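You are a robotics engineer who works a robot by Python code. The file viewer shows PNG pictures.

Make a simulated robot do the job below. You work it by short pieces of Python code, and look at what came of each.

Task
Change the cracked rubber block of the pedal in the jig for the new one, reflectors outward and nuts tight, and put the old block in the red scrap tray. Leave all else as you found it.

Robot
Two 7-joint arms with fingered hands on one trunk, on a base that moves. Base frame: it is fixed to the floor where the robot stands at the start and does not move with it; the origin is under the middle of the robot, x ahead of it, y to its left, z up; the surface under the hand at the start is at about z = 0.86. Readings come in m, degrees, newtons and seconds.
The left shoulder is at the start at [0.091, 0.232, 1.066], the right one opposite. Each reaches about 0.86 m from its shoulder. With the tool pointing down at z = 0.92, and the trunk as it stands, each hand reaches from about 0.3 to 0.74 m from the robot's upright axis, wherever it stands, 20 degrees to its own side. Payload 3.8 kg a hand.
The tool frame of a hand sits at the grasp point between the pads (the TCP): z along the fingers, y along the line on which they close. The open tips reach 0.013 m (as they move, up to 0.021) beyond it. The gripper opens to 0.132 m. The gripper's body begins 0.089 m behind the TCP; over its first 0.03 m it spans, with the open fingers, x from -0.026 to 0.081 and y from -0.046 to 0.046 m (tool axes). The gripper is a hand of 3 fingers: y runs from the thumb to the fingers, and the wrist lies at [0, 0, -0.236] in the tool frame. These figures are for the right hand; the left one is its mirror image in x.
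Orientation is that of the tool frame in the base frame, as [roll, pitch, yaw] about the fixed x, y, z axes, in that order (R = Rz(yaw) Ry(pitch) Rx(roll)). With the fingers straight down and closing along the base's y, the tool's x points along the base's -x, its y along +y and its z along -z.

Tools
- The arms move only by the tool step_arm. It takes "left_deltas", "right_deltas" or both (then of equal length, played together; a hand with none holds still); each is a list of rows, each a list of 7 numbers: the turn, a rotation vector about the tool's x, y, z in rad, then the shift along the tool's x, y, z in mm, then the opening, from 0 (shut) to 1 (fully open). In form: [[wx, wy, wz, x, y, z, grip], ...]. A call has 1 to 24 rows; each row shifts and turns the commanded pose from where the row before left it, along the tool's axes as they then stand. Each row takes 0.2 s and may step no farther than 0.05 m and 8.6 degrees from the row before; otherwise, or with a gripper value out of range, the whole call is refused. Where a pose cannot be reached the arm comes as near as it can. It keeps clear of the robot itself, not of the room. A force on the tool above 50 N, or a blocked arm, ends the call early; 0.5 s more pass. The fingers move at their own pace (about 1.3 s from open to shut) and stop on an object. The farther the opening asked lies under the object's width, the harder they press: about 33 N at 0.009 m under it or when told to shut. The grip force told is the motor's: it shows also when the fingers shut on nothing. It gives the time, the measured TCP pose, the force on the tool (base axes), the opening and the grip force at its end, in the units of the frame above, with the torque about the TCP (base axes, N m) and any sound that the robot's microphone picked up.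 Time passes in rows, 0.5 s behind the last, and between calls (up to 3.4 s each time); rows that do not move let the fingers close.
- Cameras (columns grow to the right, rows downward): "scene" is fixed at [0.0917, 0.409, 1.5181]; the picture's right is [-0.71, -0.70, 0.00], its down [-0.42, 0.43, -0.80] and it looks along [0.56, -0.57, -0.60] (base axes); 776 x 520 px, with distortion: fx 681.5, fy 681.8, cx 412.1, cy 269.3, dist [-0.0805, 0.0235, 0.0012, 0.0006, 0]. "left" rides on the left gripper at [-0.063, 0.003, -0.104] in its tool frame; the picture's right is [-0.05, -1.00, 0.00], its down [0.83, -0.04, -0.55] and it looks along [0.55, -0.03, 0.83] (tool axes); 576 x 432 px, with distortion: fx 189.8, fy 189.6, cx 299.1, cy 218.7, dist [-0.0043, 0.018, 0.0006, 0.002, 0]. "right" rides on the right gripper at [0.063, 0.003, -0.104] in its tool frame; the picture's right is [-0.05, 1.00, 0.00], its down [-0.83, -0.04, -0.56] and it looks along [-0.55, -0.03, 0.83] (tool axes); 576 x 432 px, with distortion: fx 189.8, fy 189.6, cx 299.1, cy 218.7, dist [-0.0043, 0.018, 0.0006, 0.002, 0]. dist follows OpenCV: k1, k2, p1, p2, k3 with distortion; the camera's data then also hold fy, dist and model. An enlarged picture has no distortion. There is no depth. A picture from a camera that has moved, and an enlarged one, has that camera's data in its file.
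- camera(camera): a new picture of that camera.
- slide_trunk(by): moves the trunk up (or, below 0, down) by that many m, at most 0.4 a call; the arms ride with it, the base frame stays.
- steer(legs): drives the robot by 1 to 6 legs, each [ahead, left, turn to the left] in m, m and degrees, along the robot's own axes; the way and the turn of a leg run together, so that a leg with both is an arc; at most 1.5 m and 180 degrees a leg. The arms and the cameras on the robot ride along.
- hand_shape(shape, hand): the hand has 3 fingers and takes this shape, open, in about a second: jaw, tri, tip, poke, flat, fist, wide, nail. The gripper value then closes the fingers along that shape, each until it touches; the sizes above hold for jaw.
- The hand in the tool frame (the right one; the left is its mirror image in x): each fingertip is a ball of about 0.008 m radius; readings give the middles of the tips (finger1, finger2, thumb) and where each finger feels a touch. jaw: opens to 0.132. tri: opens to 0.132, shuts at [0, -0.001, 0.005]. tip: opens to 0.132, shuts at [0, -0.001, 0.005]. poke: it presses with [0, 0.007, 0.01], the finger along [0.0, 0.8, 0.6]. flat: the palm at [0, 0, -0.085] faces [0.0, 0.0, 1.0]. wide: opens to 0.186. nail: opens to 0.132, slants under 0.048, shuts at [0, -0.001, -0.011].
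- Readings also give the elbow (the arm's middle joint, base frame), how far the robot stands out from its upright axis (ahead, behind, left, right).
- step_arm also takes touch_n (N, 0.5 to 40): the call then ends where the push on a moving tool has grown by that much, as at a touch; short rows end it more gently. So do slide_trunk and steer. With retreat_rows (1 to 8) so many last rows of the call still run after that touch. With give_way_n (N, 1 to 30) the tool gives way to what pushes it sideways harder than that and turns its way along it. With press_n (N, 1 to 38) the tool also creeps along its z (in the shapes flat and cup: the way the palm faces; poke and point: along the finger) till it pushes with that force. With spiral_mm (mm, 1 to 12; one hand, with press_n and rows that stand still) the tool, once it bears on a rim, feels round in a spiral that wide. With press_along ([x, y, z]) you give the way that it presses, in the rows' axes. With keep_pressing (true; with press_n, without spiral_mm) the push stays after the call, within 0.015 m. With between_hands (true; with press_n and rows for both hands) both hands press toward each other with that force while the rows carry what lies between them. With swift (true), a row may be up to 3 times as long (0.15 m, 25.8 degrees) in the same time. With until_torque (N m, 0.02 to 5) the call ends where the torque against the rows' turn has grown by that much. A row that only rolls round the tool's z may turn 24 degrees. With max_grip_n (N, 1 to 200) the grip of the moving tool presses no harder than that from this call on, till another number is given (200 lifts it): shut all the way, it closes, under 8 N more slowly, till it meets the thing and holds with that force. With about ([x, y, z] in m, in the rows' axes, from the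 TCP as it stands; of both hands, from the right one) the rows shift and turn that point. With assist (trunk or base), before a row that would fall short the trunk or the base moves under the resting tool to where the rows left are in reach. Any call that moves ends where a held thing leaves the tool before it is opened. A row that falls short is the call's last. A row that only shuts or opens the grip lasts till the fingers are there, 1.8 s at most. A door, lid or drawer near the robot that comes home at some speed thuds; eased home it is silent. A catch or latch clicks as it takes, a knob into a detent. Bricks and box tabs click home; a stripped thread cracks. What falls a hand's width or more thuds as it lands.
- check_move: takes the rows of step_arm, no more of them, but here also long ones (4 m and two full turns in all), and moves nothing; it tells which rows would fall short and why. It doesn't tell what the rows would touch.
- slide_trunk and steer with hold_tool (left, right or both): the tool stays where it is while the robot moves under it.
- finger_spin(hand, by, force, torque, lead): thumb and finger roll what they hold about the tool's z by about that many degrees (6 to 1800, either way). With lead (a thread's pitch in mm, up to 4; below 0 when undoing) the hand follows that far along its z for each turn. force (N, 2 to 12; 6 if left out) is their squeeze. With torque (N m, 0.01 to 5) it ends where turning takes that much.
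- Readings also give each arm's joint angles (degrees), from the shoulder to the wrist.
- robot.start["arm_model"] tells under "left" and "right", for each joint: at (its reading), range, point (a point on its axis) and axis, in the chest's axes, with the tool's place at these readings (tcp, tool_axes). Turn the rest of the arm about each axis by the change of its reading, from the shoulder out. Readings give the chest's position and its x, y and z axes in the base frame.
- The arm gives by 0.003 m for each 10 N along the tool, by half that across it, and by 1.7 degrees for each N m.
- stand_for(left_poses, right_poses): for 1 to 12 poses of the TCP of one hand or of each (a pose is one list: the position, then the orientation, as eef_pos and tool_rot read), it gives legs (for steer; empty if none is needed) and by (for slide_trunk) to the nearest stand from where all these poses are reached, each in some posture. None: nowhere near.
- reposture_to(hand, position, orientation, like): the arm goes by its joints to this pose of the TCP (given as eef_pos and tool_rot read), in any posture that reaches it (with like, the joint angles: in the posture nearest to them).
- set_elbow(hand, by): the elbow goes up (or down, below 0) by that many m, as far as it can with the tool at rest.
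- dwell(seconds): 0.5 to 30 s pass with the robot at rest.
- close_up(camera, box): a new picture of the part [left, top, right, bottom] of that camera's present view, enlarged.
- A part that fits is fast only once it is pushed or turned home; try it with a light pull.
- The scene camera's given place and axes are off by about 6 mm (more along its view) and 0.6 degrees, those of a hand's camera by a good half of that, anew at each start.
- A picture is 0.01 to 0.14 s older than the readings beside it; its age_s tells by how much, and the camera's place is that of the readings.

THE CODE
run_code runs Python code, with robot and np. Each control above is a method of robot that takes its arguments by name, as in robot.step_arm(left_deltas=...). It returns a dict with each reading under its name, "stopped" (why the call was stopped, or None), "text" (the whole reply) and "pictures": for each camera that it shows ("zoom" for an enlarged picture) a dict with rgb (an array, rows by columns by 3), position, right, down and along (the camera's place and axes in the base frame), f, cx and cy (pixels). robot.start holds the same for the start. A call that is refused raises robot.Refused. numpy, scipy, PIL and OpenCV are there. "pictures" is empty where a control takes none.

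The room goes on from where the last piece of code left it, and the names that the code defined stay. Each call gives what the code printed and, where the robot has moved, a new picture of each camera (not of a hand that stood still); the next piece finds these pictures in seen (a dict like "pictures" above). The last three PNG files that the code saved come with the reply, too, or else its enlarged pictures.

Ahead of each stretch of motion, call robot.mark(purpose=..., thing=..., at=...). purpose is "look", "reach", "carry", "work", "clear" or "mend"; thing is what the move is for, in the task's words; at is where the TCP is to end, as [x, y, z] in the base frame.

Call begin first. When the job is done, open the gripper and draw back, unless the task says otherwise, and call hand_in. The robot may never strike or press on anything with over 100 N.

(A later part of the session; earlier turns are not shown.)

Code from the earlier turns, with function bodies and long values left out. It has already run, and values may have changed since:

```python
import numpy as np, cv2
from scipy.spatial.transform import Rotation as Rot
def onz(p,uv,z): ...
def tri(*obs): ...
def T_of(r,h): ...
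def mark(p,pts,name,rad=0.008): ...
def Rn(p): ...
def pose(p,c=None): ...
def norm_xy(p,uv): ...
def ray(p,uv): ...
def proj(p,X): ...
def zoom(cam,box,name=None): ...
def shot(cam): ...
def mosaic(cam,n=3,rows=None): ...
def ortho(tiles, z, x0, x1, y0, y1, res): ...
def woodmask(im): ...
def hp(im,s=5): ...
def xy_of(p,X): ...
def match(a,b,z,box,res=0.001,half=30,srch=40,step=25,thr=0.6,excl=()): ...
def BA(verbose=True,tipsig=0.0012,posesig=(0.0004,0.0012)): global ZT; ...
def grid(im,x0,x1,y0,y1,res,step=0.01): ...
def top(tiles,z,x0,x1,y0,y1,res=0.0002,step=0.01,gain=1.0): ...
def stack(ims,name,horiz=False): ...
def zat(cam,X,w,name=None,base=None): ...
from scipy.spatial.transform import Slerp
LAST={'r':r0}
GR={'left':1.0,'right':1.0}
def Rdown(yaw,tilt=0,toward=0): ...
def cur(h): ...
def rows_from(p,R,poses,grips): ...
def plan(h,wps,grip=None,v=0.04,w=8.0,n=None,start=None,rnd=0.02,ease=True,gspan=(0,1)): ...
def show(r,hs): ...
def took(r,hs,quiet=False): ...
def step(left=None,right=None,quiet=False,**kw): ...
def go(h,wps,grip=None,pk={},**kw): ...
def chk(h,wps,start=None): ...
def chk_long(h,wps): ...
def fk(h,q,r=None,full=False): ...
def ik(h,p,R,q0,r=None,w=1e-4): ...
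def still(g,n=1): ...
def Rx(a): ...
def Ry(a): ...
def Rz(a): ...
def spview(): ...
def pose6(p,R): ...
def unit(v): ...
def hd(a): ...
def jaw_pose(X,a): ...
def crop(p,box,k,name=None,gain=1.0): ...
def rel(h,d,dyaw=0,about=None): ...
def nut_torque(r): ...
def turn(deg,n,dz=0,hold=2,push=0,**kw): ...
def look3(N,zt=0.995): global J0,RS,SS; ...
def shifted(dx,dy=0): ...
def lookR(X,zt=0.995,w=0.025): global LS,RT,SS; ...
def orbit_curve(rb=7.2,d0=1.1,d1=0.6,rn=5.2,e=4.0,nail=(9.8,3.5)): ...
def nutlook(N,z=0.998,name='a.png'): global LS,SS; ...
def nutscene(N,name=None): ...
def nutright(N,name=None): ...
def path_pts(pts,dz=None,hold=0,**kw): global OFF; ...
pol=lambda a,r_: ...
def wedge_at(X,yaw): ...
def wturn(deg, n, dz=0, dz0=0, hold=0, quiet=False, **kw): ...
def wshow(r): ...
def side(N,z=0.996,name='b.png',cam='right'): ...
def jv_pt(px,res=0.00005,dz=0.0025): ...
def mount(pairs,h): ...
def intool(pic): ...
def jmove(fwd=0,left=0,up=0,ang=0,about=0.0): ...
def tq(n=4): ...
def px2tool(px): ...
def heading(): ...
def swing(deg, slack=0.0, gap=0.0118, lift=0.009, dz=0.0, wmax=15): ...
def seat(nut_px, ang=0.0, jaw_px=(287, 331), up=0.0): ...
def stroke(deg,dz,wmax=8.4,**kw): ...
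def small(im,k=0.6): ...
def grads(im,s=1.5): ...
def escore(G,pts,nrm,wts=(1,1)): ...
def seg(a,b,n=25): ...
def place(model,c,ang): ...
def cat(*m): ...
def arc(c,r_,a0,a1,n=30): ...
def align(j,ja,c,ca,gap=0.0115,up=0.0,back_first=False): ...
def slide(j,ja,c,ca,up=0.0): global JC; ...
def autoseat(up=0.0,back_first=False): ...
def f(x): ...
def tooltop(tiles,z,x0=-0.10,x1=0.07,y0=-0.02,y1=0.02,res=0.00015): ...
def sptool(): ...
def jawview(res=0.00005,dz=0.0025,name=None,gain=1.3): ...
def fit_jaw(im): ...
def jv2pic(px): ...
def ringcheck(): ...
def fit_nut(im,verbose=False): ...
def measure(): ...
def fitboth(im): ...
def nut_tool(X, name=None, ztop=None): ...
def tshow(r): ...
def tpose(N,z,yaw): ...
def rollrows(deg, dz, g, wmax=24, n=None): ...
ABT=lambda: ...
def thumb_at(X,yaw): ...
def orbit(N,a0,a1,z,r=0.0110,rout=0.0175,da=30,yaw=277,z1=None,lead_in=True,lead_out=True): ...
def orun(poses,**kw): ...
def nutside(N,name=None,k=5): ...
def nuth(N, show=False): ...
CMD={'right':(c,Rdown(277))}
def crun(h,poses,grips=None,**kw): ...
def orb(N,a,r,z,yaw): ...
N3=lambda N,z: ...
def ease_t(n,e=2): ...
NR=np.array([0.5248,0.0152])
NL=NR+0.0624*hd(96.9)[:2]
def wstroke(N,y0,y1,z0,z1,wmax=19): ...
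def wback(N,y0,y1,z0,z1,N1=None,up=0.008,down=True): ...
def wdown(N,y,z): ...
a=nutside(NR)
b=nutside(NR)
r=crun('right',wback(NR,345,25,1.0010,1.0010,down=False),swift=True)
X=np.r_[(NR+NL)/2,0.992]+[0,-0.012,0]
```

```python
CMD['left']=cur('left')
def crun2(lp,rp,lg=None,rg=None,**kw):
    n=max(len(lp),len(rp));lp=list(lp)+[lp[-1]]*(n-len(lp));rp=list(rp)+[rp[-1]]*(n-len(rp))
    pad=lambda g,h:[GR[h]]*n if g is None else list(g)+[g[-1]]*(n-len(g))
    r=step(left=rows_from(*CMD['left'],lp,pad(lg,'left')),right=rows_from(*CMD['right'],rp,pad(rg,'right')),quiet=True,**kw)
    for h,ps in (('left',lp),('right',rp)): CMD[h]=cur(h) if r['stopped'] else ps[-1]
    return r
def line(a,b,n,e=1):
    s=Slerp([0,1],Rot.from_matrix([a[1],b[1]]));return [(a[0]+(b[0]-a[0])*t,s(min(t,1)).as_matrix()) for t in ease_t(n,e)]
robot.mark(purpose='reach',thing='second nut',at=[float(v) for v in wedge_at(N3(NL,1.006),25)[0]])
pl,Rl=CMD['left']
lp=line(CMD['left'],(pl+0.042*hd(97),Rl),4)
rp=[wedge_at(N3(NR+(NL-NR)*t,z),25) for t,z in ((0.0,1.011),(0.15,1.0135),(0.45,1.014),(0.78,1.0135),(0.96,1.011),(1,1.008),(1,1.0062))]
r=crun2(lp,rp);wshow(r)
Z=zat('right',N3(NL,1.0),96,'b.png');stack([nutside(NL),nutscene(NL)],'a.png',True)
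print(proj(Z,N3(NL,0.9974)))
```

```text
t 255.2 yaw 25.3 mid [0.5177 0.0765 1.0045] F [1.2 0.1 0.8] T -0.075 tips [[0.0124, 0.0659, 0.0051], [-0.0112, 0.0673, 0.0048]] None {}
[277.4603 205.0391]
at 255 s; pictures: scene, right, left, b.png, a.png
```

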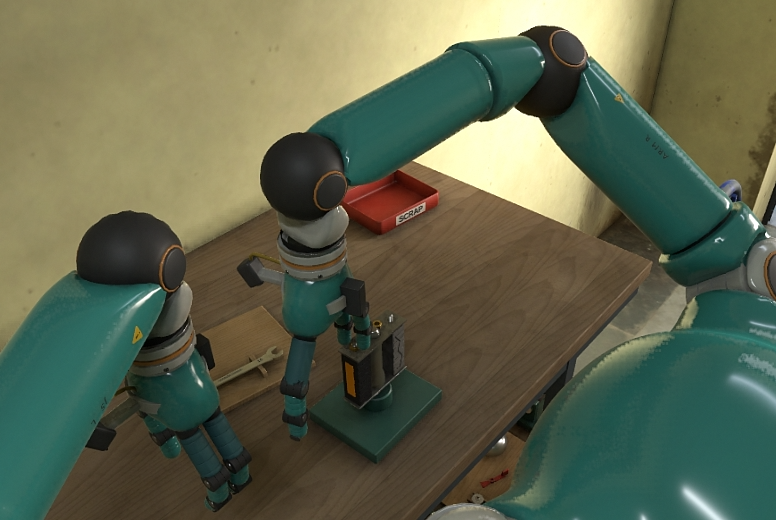

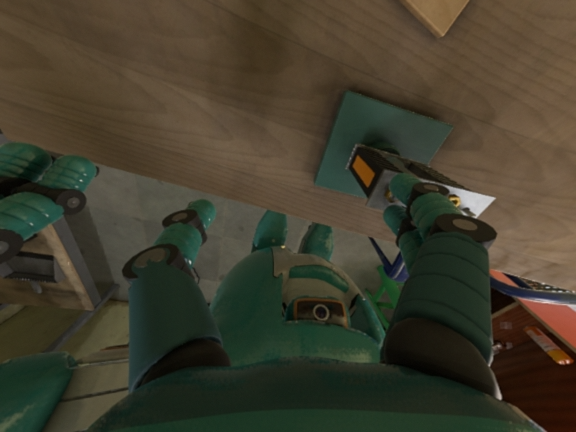

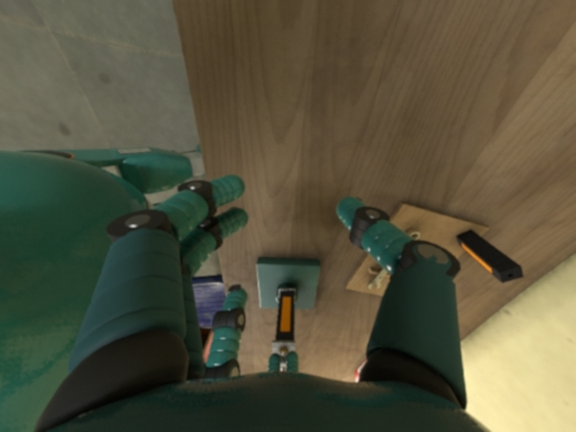

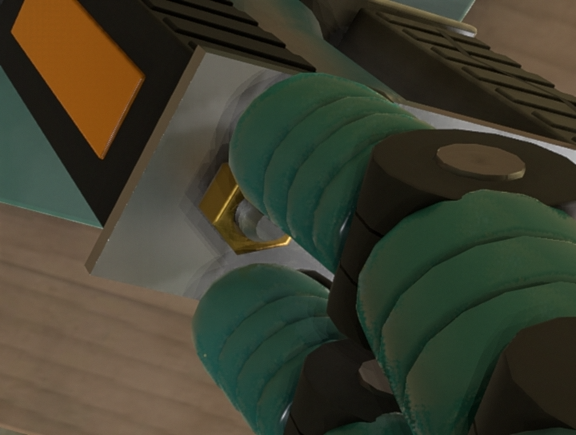

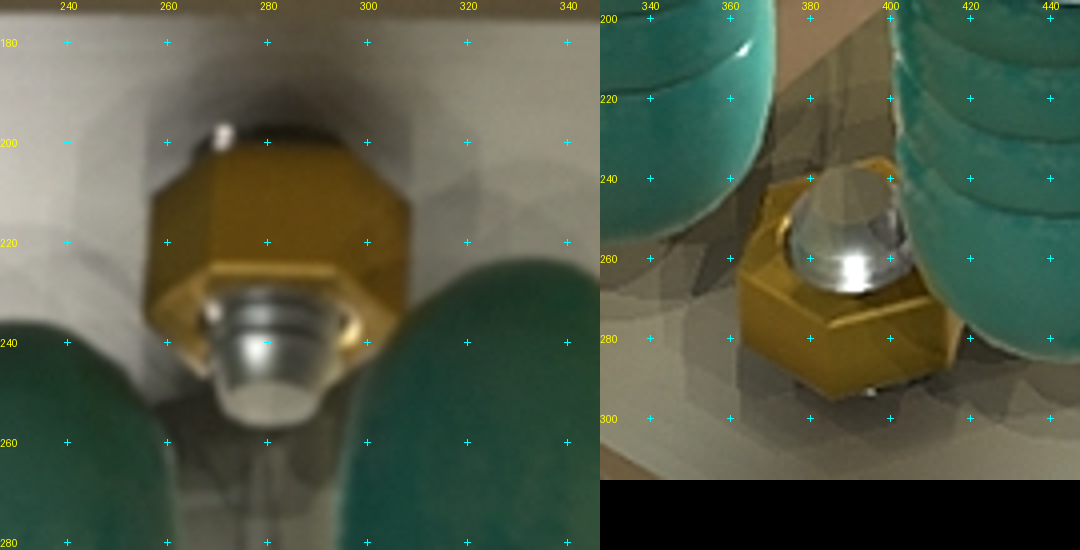

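```python
robot.mark(purpose='work',thing='second nut',at=[float(v) for v in wedge_at(N3(NL,1.002),345)[0]])
a=nutside(NL)
r=crun('right',wdown(NL,25,1.0003)+wstroke(NL,25,345,1.0003,1.0011),swift=True);wshow(r);b=nutside(NL)
r=crun('right',wback(NL,345,25,1.0011,1.0011,down=False,up=0.007),swift=True);wshow(r)
stack([a,b,nutside(NL)],'a.png',True)
```

```text
t 260.1 yaw 345.5 mid [0.5191 0.0788 1.0001] F [ 2.  -0.6  0.9] T -0.065 tips [[0.0125, 0.0632, 0.0063], [-0.012, 0.0658, 0.0053]] [[0.0057, 0.0659, 0.009], None, None] {}
 t 264.3 yaw 25.1 mid [0.5175 0.0777 1.0058] F [-0.5  0.1  0. ] T 0.007 tips [[0.0121, 0.0658, 0.0061], [-0.012, 0.0658, 0.0053]] None {}
at 264 s; pictures: scene, a.png
```

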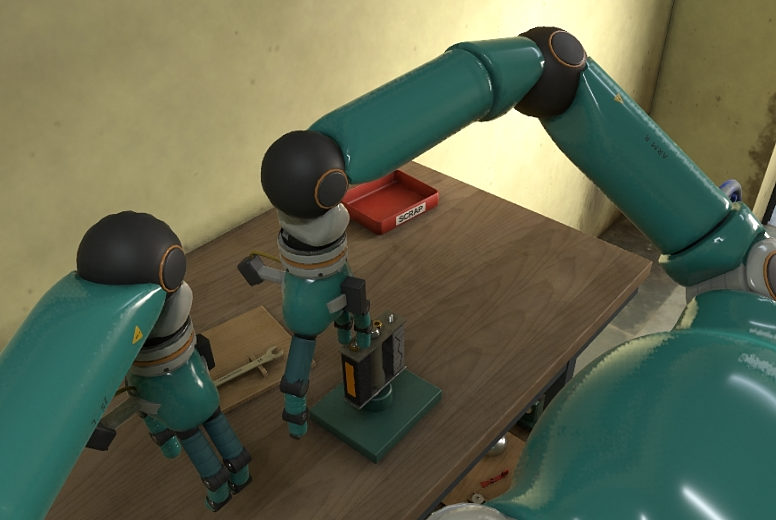

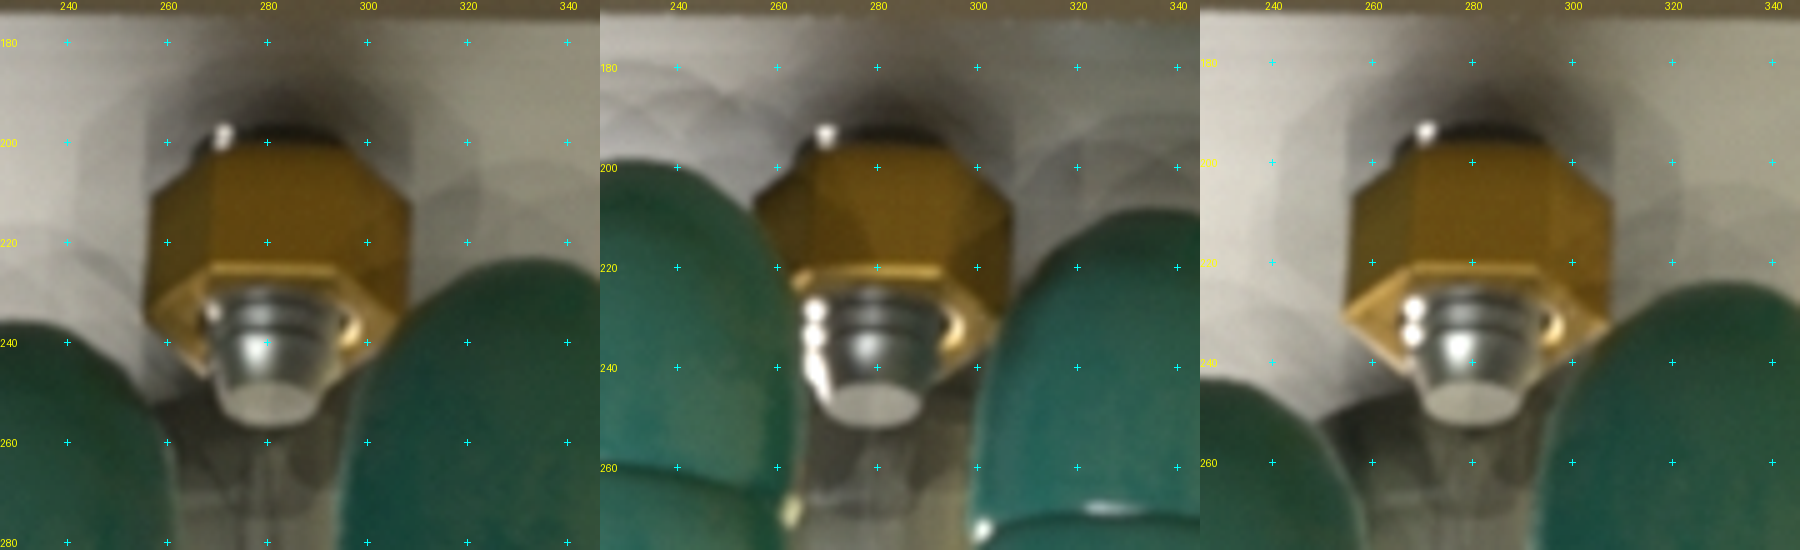

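```python
NL=np.array([0.5178,0.0767])
r=crun('right',wdown(NL,25,0.9988)+[wedge_at(N3(NL,0.9988),25)]*2);wshow(r);a=nutside(NL)
stack([a,nutscene(NL)],'a.png',True)
```

```text
t 265.4 yaw 25.2 mid [0.5174 0.0772 0.9983] F [-0.04  0.43  1.94] T -0.040 tips [[0.0115, 0.0659, 0.0049], [-0.0111, 0.0668, 0.0043]] [[0.0044, 0.0673, 0.0072], [-0.0047, 0.0663, 0.0069], None] {}
at 265 s; pictures: scene, right, a.png
```

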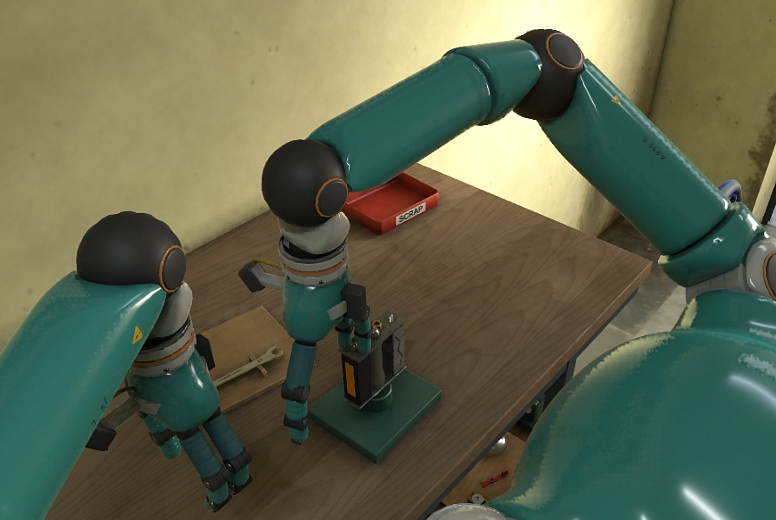

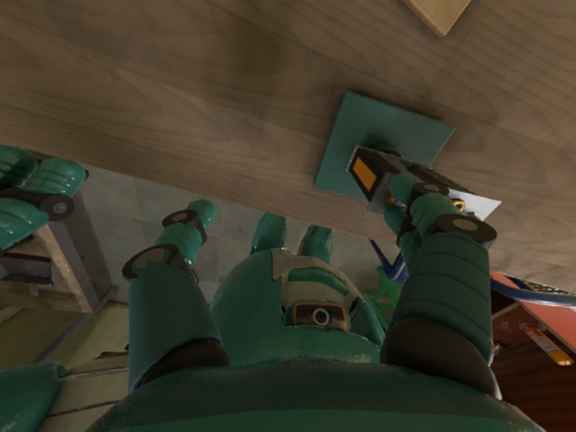

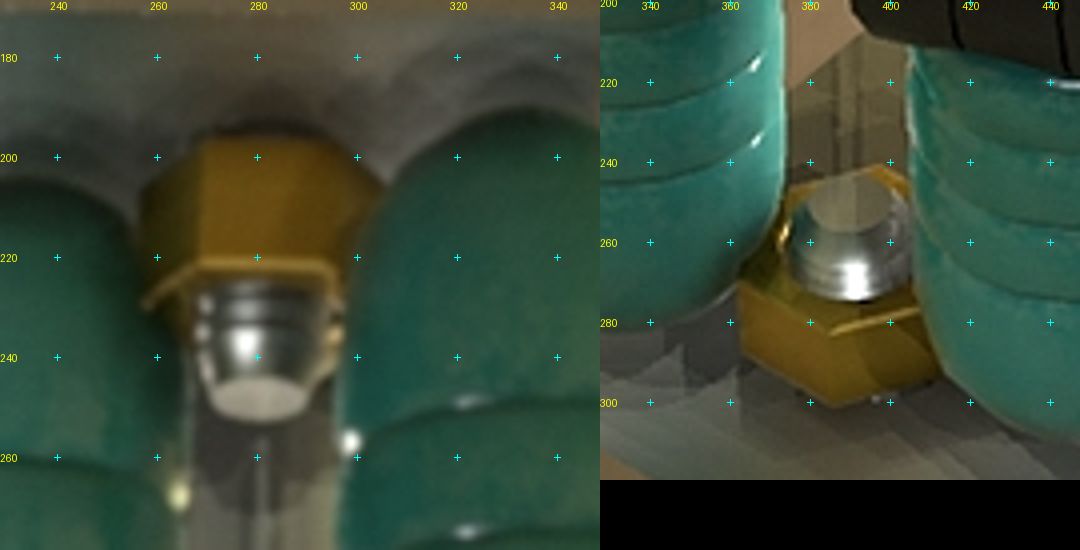

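```python
a=nutside(NL)
r=crun('right',wstroke(NL,25,345,0.9980,0.9988),swift=True);wshow(r);b=nutside(NL)
stack([a,b,nutscene(NL)],'a.png',True)
```

```text
t 269.7 yaw 345.1 mid [0.5177 0.0772 0.9983] F [-0.7  0.2  6.8] T 0.028 tips [[0.0115, 0.0659, 0.0049], [-0.0115, 0.0663, 0.0049]] [[0.0095, 0.0689, 0.011], [-0.0047, 0.0673, 0.0059], None] {}
at 270 s; pictures: scene, right, a.png
```

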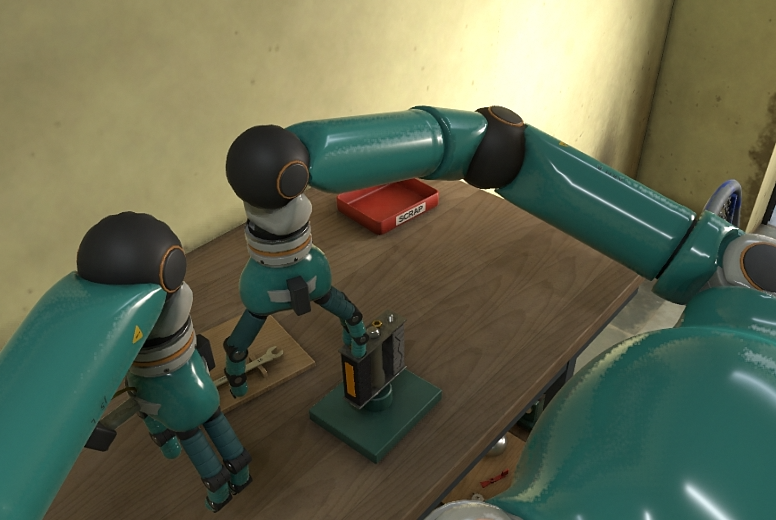

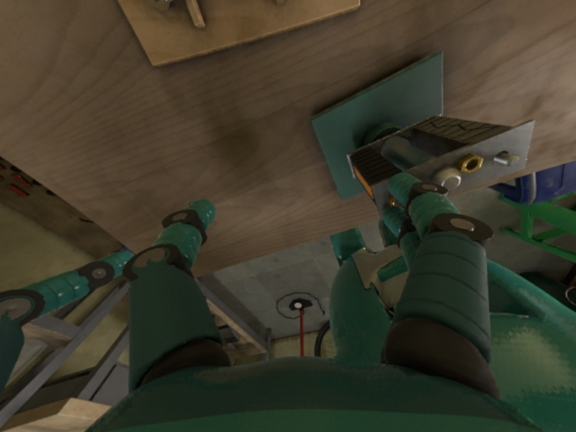

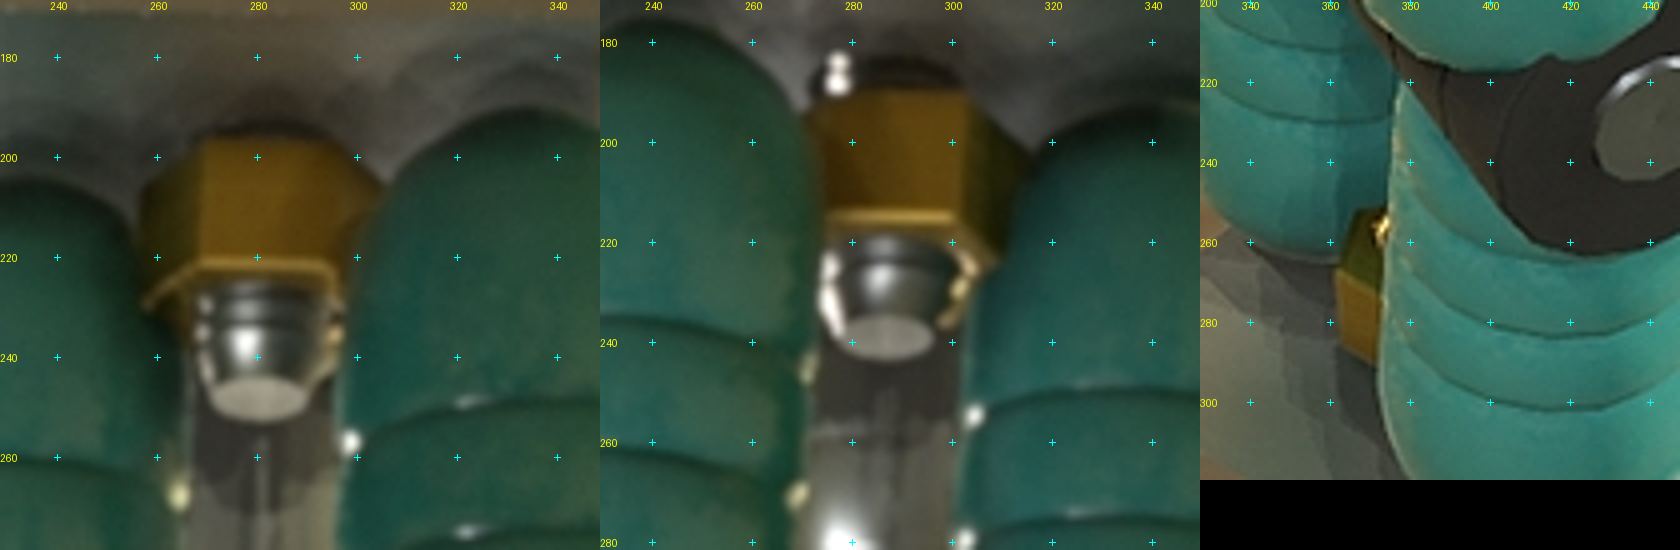

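```python
r=crun('right',wback(NL,345,25,0.9990,0.9988,up=0.0085),swift=True);wshow(r);a=nutside(NL)
r=crun('right',wstroke(NL,25,345,0.9986,0.9995,wmax=17),swift=True);wshow(r);b=nutside(NL)
stack([a,b,nutscene(NL)],'a.png',True)
```

```text
t 274.5 yaw 24.9 mid [0.5178 0.0767 0.9987] F [-1.4 -0.2  2.6] T 0.040 tips [[0.0115, 0.0659, 0.0049], [-0.0121, 0.0666, 0.005]] [[0.0074, 0.0686, 0.0082], [-0.0057, 0.0658, 0.0057], None] {}
 t 279.1 yaw 345.1 mid [0.5173 0.0778 0.9979] F [-2.   0.   3.9] T 0.017 tips [[0.0115, 0.0659, 0.0049], [-0.0124, 0.0659, 0.0052]] [[0.0098, 0.0679, 0.009], [-0.0066, 0.0678, 0.0071], None] {}
at 279 s; pictures: scene, a.png
```

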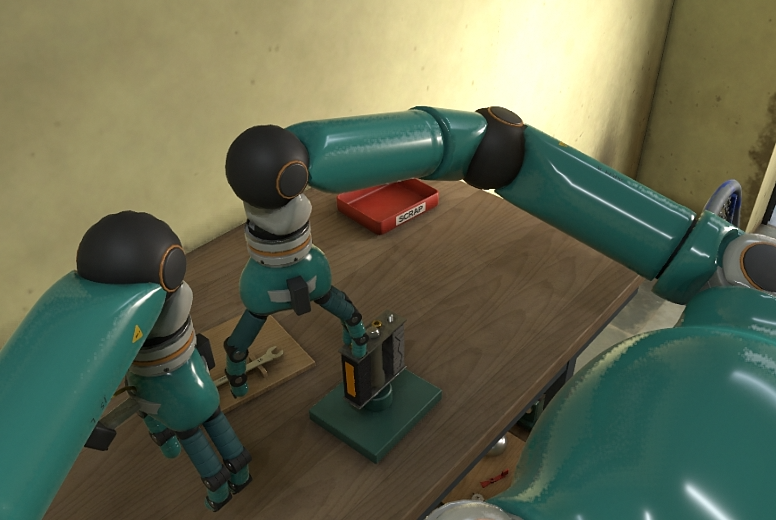

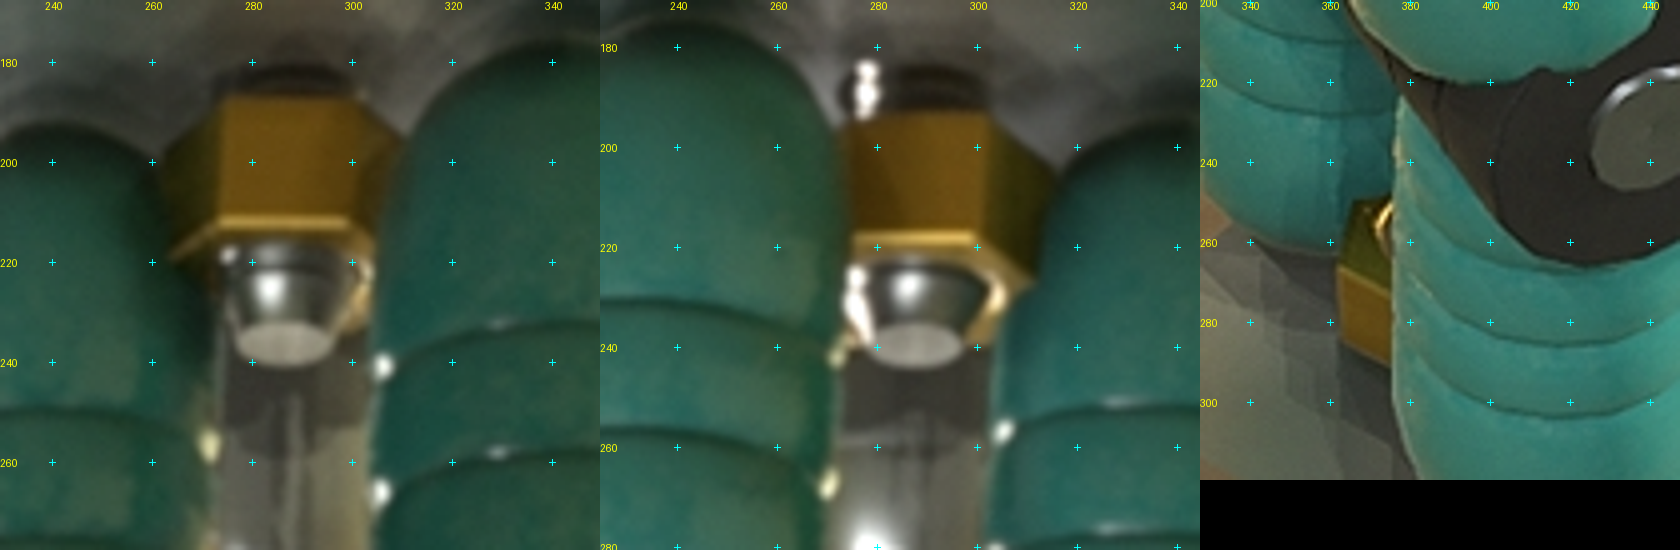

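```python
r=crun('right',wback(NL,345,25,0.9997,0.9994,up=0.0085),swift=True);wshow(r);a=nutside(NL)
r=crun('right',wstroke(NL,25,345,0.9993,1.0008,wmax=17),swift=True);wshow(r);b=nutside(NL)
stack([a,b,nutscene(NL)],'a.png',True)
```

```text
t 283.8 yaw 24.9 mid [0.5169 0.0773 0.9994] F [-1.3 -0.2  3.6] T -0.036 tips [[0.0115, 0.0659, 0.0049], [-0.0121, 0.0668, 0.0047]] [[0.006, 0.0672, 0.0059], [-0.0062, 0.0667, 0.0047], None] {}
 t 288.8 yaw 345.1 mid [0.5181 0.0809 0.9981] F [-2.4  4.4  0.9] T 0.043 tips [[0.0119, 0.0645, 0.006], [-0.0124, 0.064, 0.0059]] [[0.0048, 0.0659, 0.0056], [-0.0042, 0.0663, 0.0056], None] {}
at 289 s; pictures: scene, a.png
```

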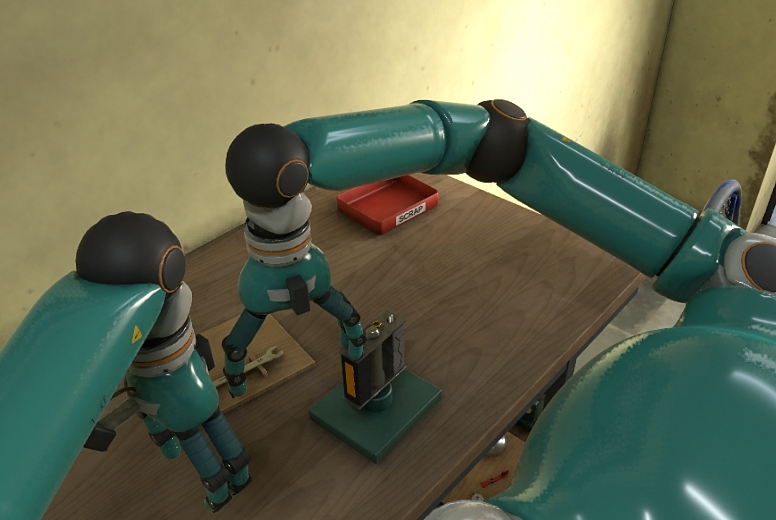

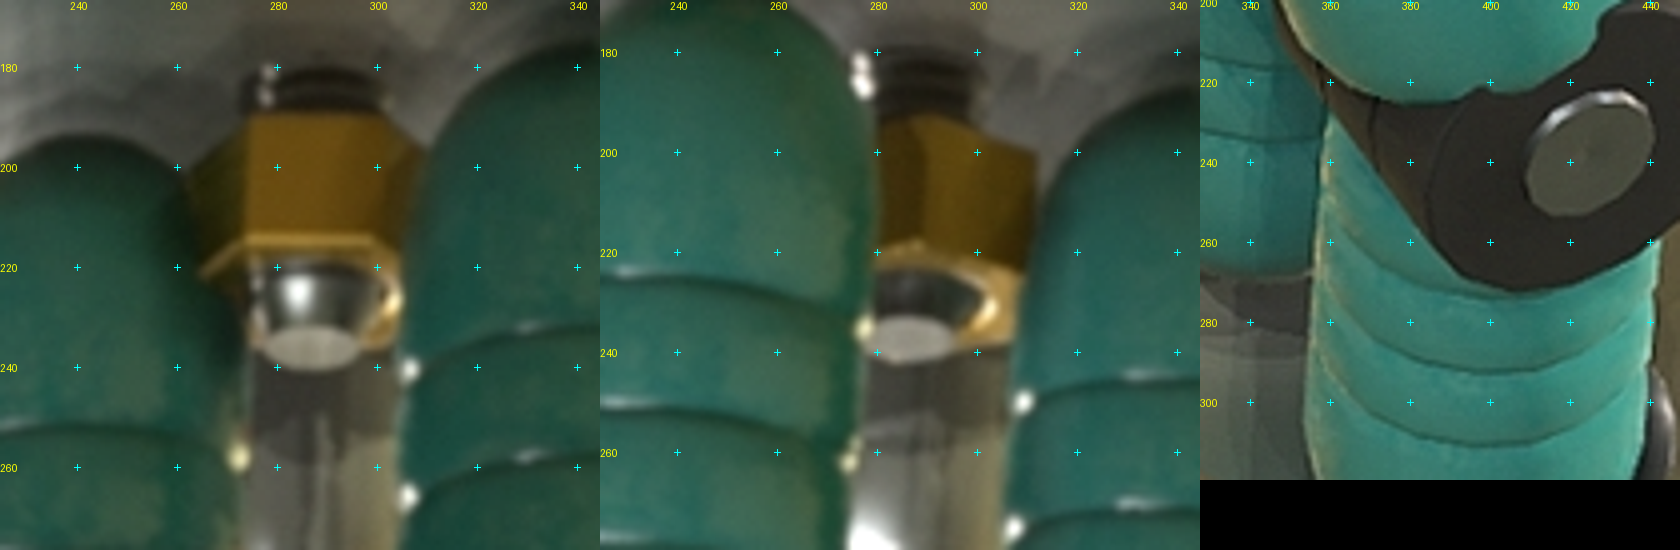

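```python
r=crun('right',wback(NL,345,25,1.0010,1.0003,up=0.0085),swift=True);wshow(r);a=nutside(NL)
r=crun('right',wstroke(NL,25,350,1.0002,1.0020,wmax=17),swift=True);wshow(r);b=nutside(NL)
r=crun('right',[wedge_at(N3(NL,1.0033),350),wedge_at(N3(NL,1.0046),350)]);wshow(r);c=nutside(NL)
stack([a,b,c],'a.png',True)
```

```text
t 293.6 yaw 24.7 mid [0.5183 0.0776 0.9999] F [0.2 0.9 4.5] T -0.117 tips [[0.0123, 0.0668, 0.0047], [-0.0118, 0.0652, 0.0057]] [[0.0055, 0.0657, 0.0071], [-0.0057, 0.0676, 0.0071], None] {}
 t 298.4 yaw 349.8 mid [0.5179 0.0794 0.9998] F [-0.2  2.3 -1.9] T 0.059 tips [[0.0115, 0.0642, 0.0054], [-0.0114, 0.0637, 0.0058]] [[0.0049, 0.067, 0.0065], [-0.0063, 0.0673, 0.0062], None] {}
 t 299.3 yaw 350.0 mid [0.5182 0.0792 0.9995] F [ 0.4  4.5 -1.8] T 0.016 tips [[0.0118, 0.0659, 0.0055], [-0.0118, 0.0651, 0.005]] [[0.0046, 0.0685, 0.0057], [-0.0055, 0.0679, 0.0072], None] {}
at 299 s; pictures: scene, right, a.png
```

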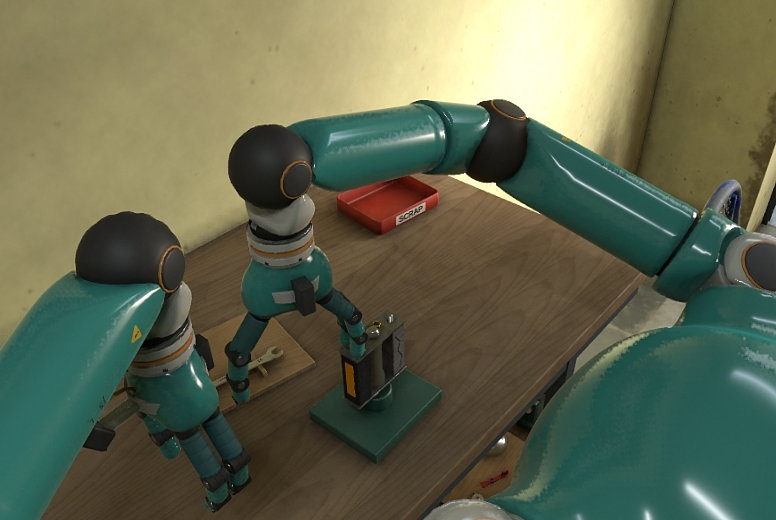

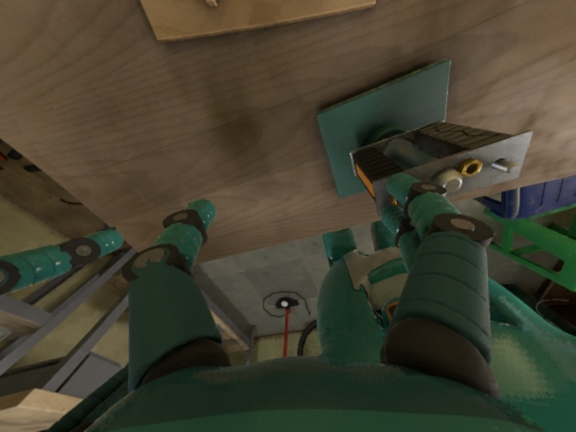

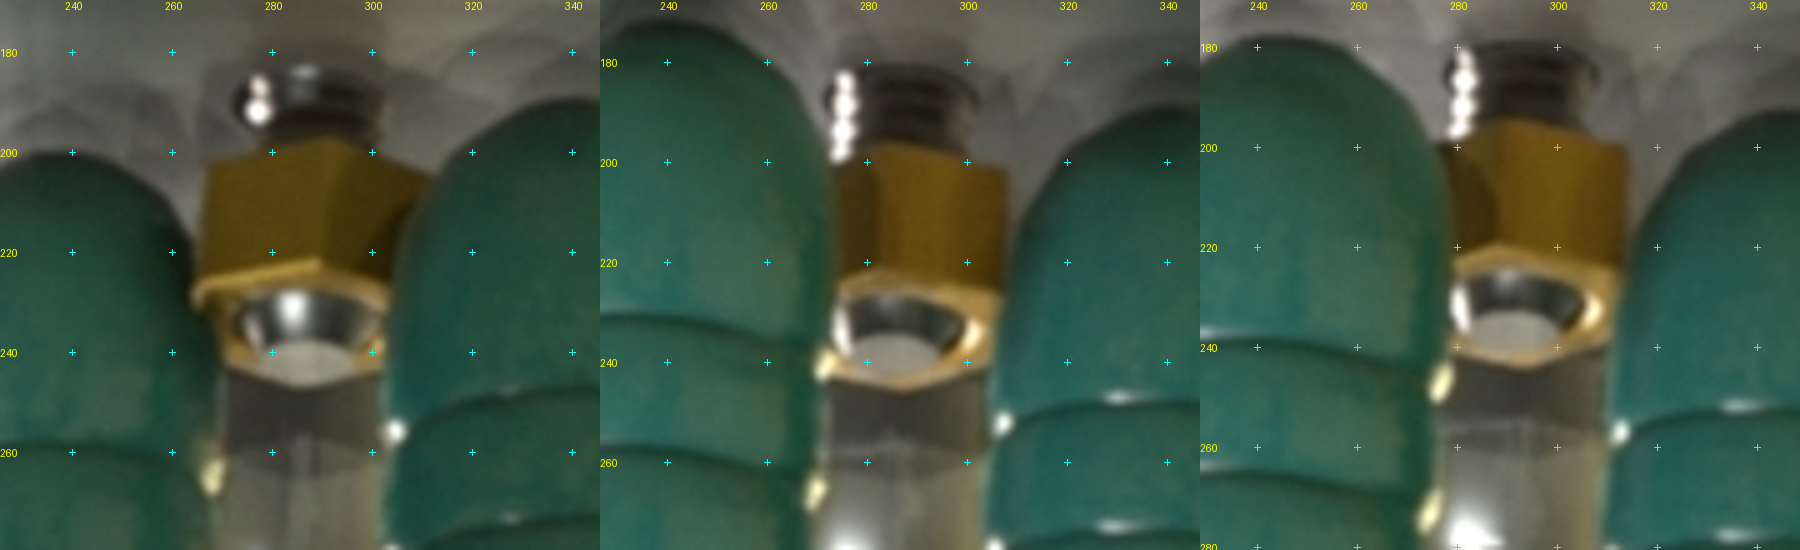

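```python
N2=NL+[0,0.0018]
r=crun('right',[wedge_at(N3(N2,1.0048),350),wedge_at(N3(N2,1.0056),350),wedge_at(N3(N2,1.0064),350)]);wshow(r);c=nutside(NL);print(r['right_eef_pos'],r['right_tool_rot'],CMD['right'][0])
stack([c,nutscene(NL)],'a.png',True)
```

```text
t 300.4 yaw 349.7 mid [0.5165 0.0778 1.0043] F [-0.6 -0.7 -0.3] T -0.009 tips [[0.0119, 0.0666, 0.0058], [-0.0126, 0.0667, 0.0044]] [None, [-0.0047, 0.0668, 0.0084], None] {}
[0.5288, 0.1433, 1.0094] [180.0, 0.3, -10.3] [0.529  0.1429 1.0115]
at 300 s; pictures: scene, right, a.png
```

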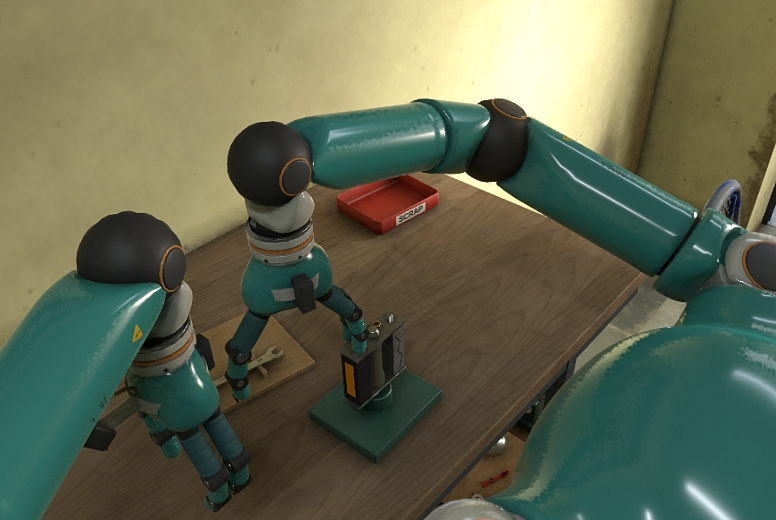

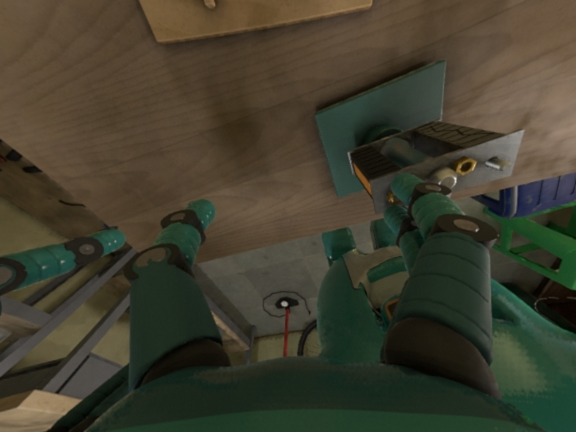

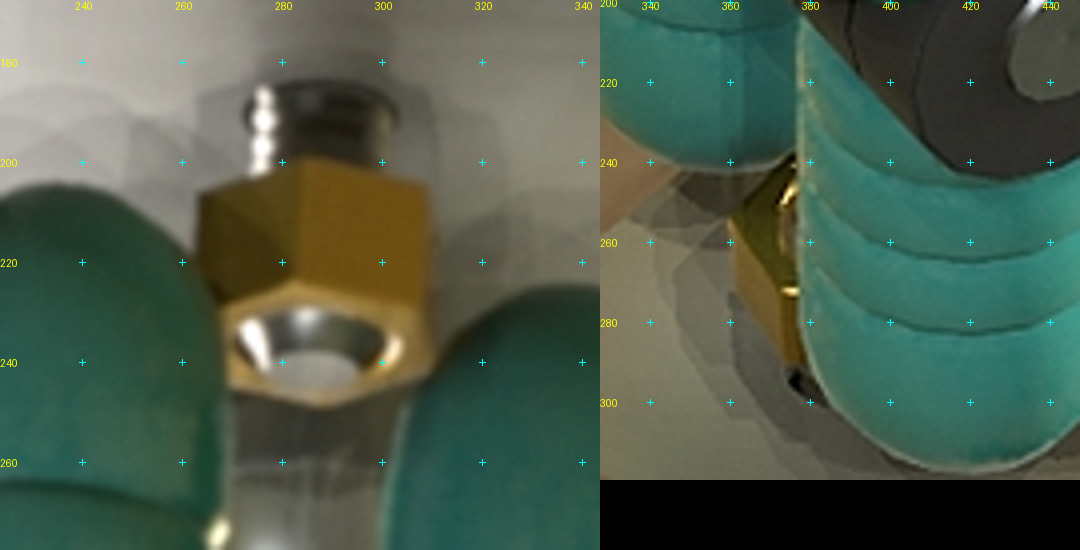

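```python
NL=np.array([0.5175,0.0770])
poses=[wedge_at(N3(NL,1.0085),348)]+[wedge_at(N3(NL,1.0095),348+(165-348)*t) for t in ease_t(10)]+[wedge_at(N3(NL,1.007),165)]+wdown(NL,165,1.0012)
r=crun('right',poses,swift=True);wshow(r);a=nutside(NL)
r=crun('right',wstroke(NL,165,345,1.0010,1.0024,wmax=17),swift=True);wshow(r);b=nutside(NL)
r=crun('right',[wedge_at(N3(NL,z),345) for z in (1.0036,1.0048)]);wshow(r);c=nutside(NL)
stack([a,b,c],'a.png',True)
```

```text
t 303.8 yaw 164.9 mid [0.5178 0.0792 0.9995] F [0.1 0.2 2.1] T 0.003 tips [[0.0119, 0.0666, 0.0058], [-0.0126, 0.0667, 0.0044]] [[0.0041, 0.0646, 0.0061], [-0.0058, 0.0643, 0.0055], None] {}
 t 306.7 yaw 345.2 mid [0.5169 0.0792 0.9994] F [-0.2 -1.2 -0.6] T 0.053 tips [[0.0118, 0.064, 0.0059], [-0.0112, 0.0655, 0.0042]] [[0.0044, 0.065, 0.0059], [-0.0052, 0.0657, 0.0053], None] {}
 t 307.8 yaw 344.9 mid [0.517  0.0793 1.0024] F [ 0.  -0.5 -0.4] T -0.008 tips [[0.0121, 0.0662, 0.0046], [-0.0113, 0.0652, 0.0048]] [[0.0058, 0.0652, 0.0066], [-0.0055, 0.0664, 0.0071], None] {}
at 308 s; pictures: scene, right, a.png
```

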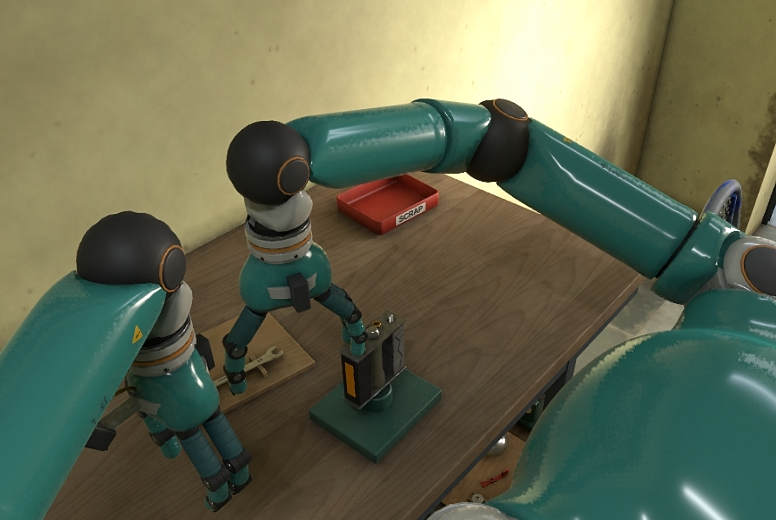

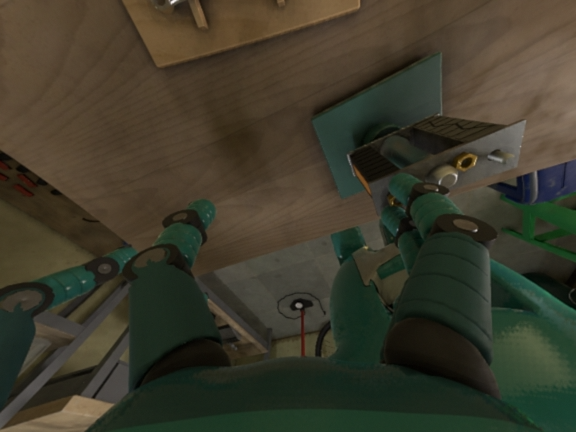

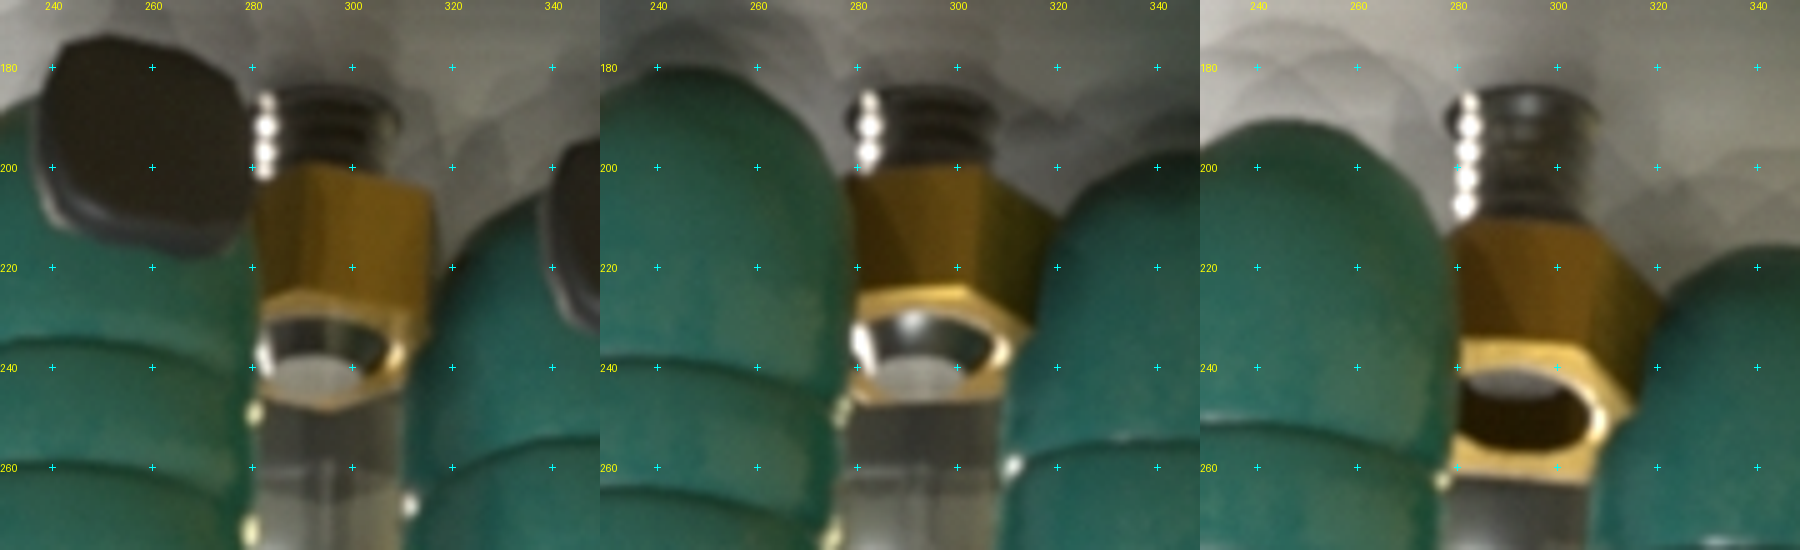

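```python
robot.mark(purpose='clear',thing='second nut',at=[float(v) for v in wedge_at(N3(NL+0.012*hd(75)[:2],1.012),345)[0]])
poses=[wedge_at(N3(NL+s*hd(75)[:2],z),345) for s,z in ((0,1.0030),(0.002,1.0022),(0.005,1.0020),(0.009,1.0022),(0.012,1.005),(0.012,1.011))]
r=crun('right',poses);wshow(r)
stack([nutside(NL),nutscene(NL)],'a.png',True)
zat('right',np.r_[(NR+NL)/2,0.992],150,'b.png')
```

```text
t 309.6 yaw 344.9 mid [0.5187 0.0881 1.0084] F [ 0.1  0.7 -0.3] T -0.024 tips [[0.0121, 0.0662, 0.0046], [-0.0121, 0.0667, 0.0053]] None {}
at 310 s; pictures: scene, right, a.png, b.png
```

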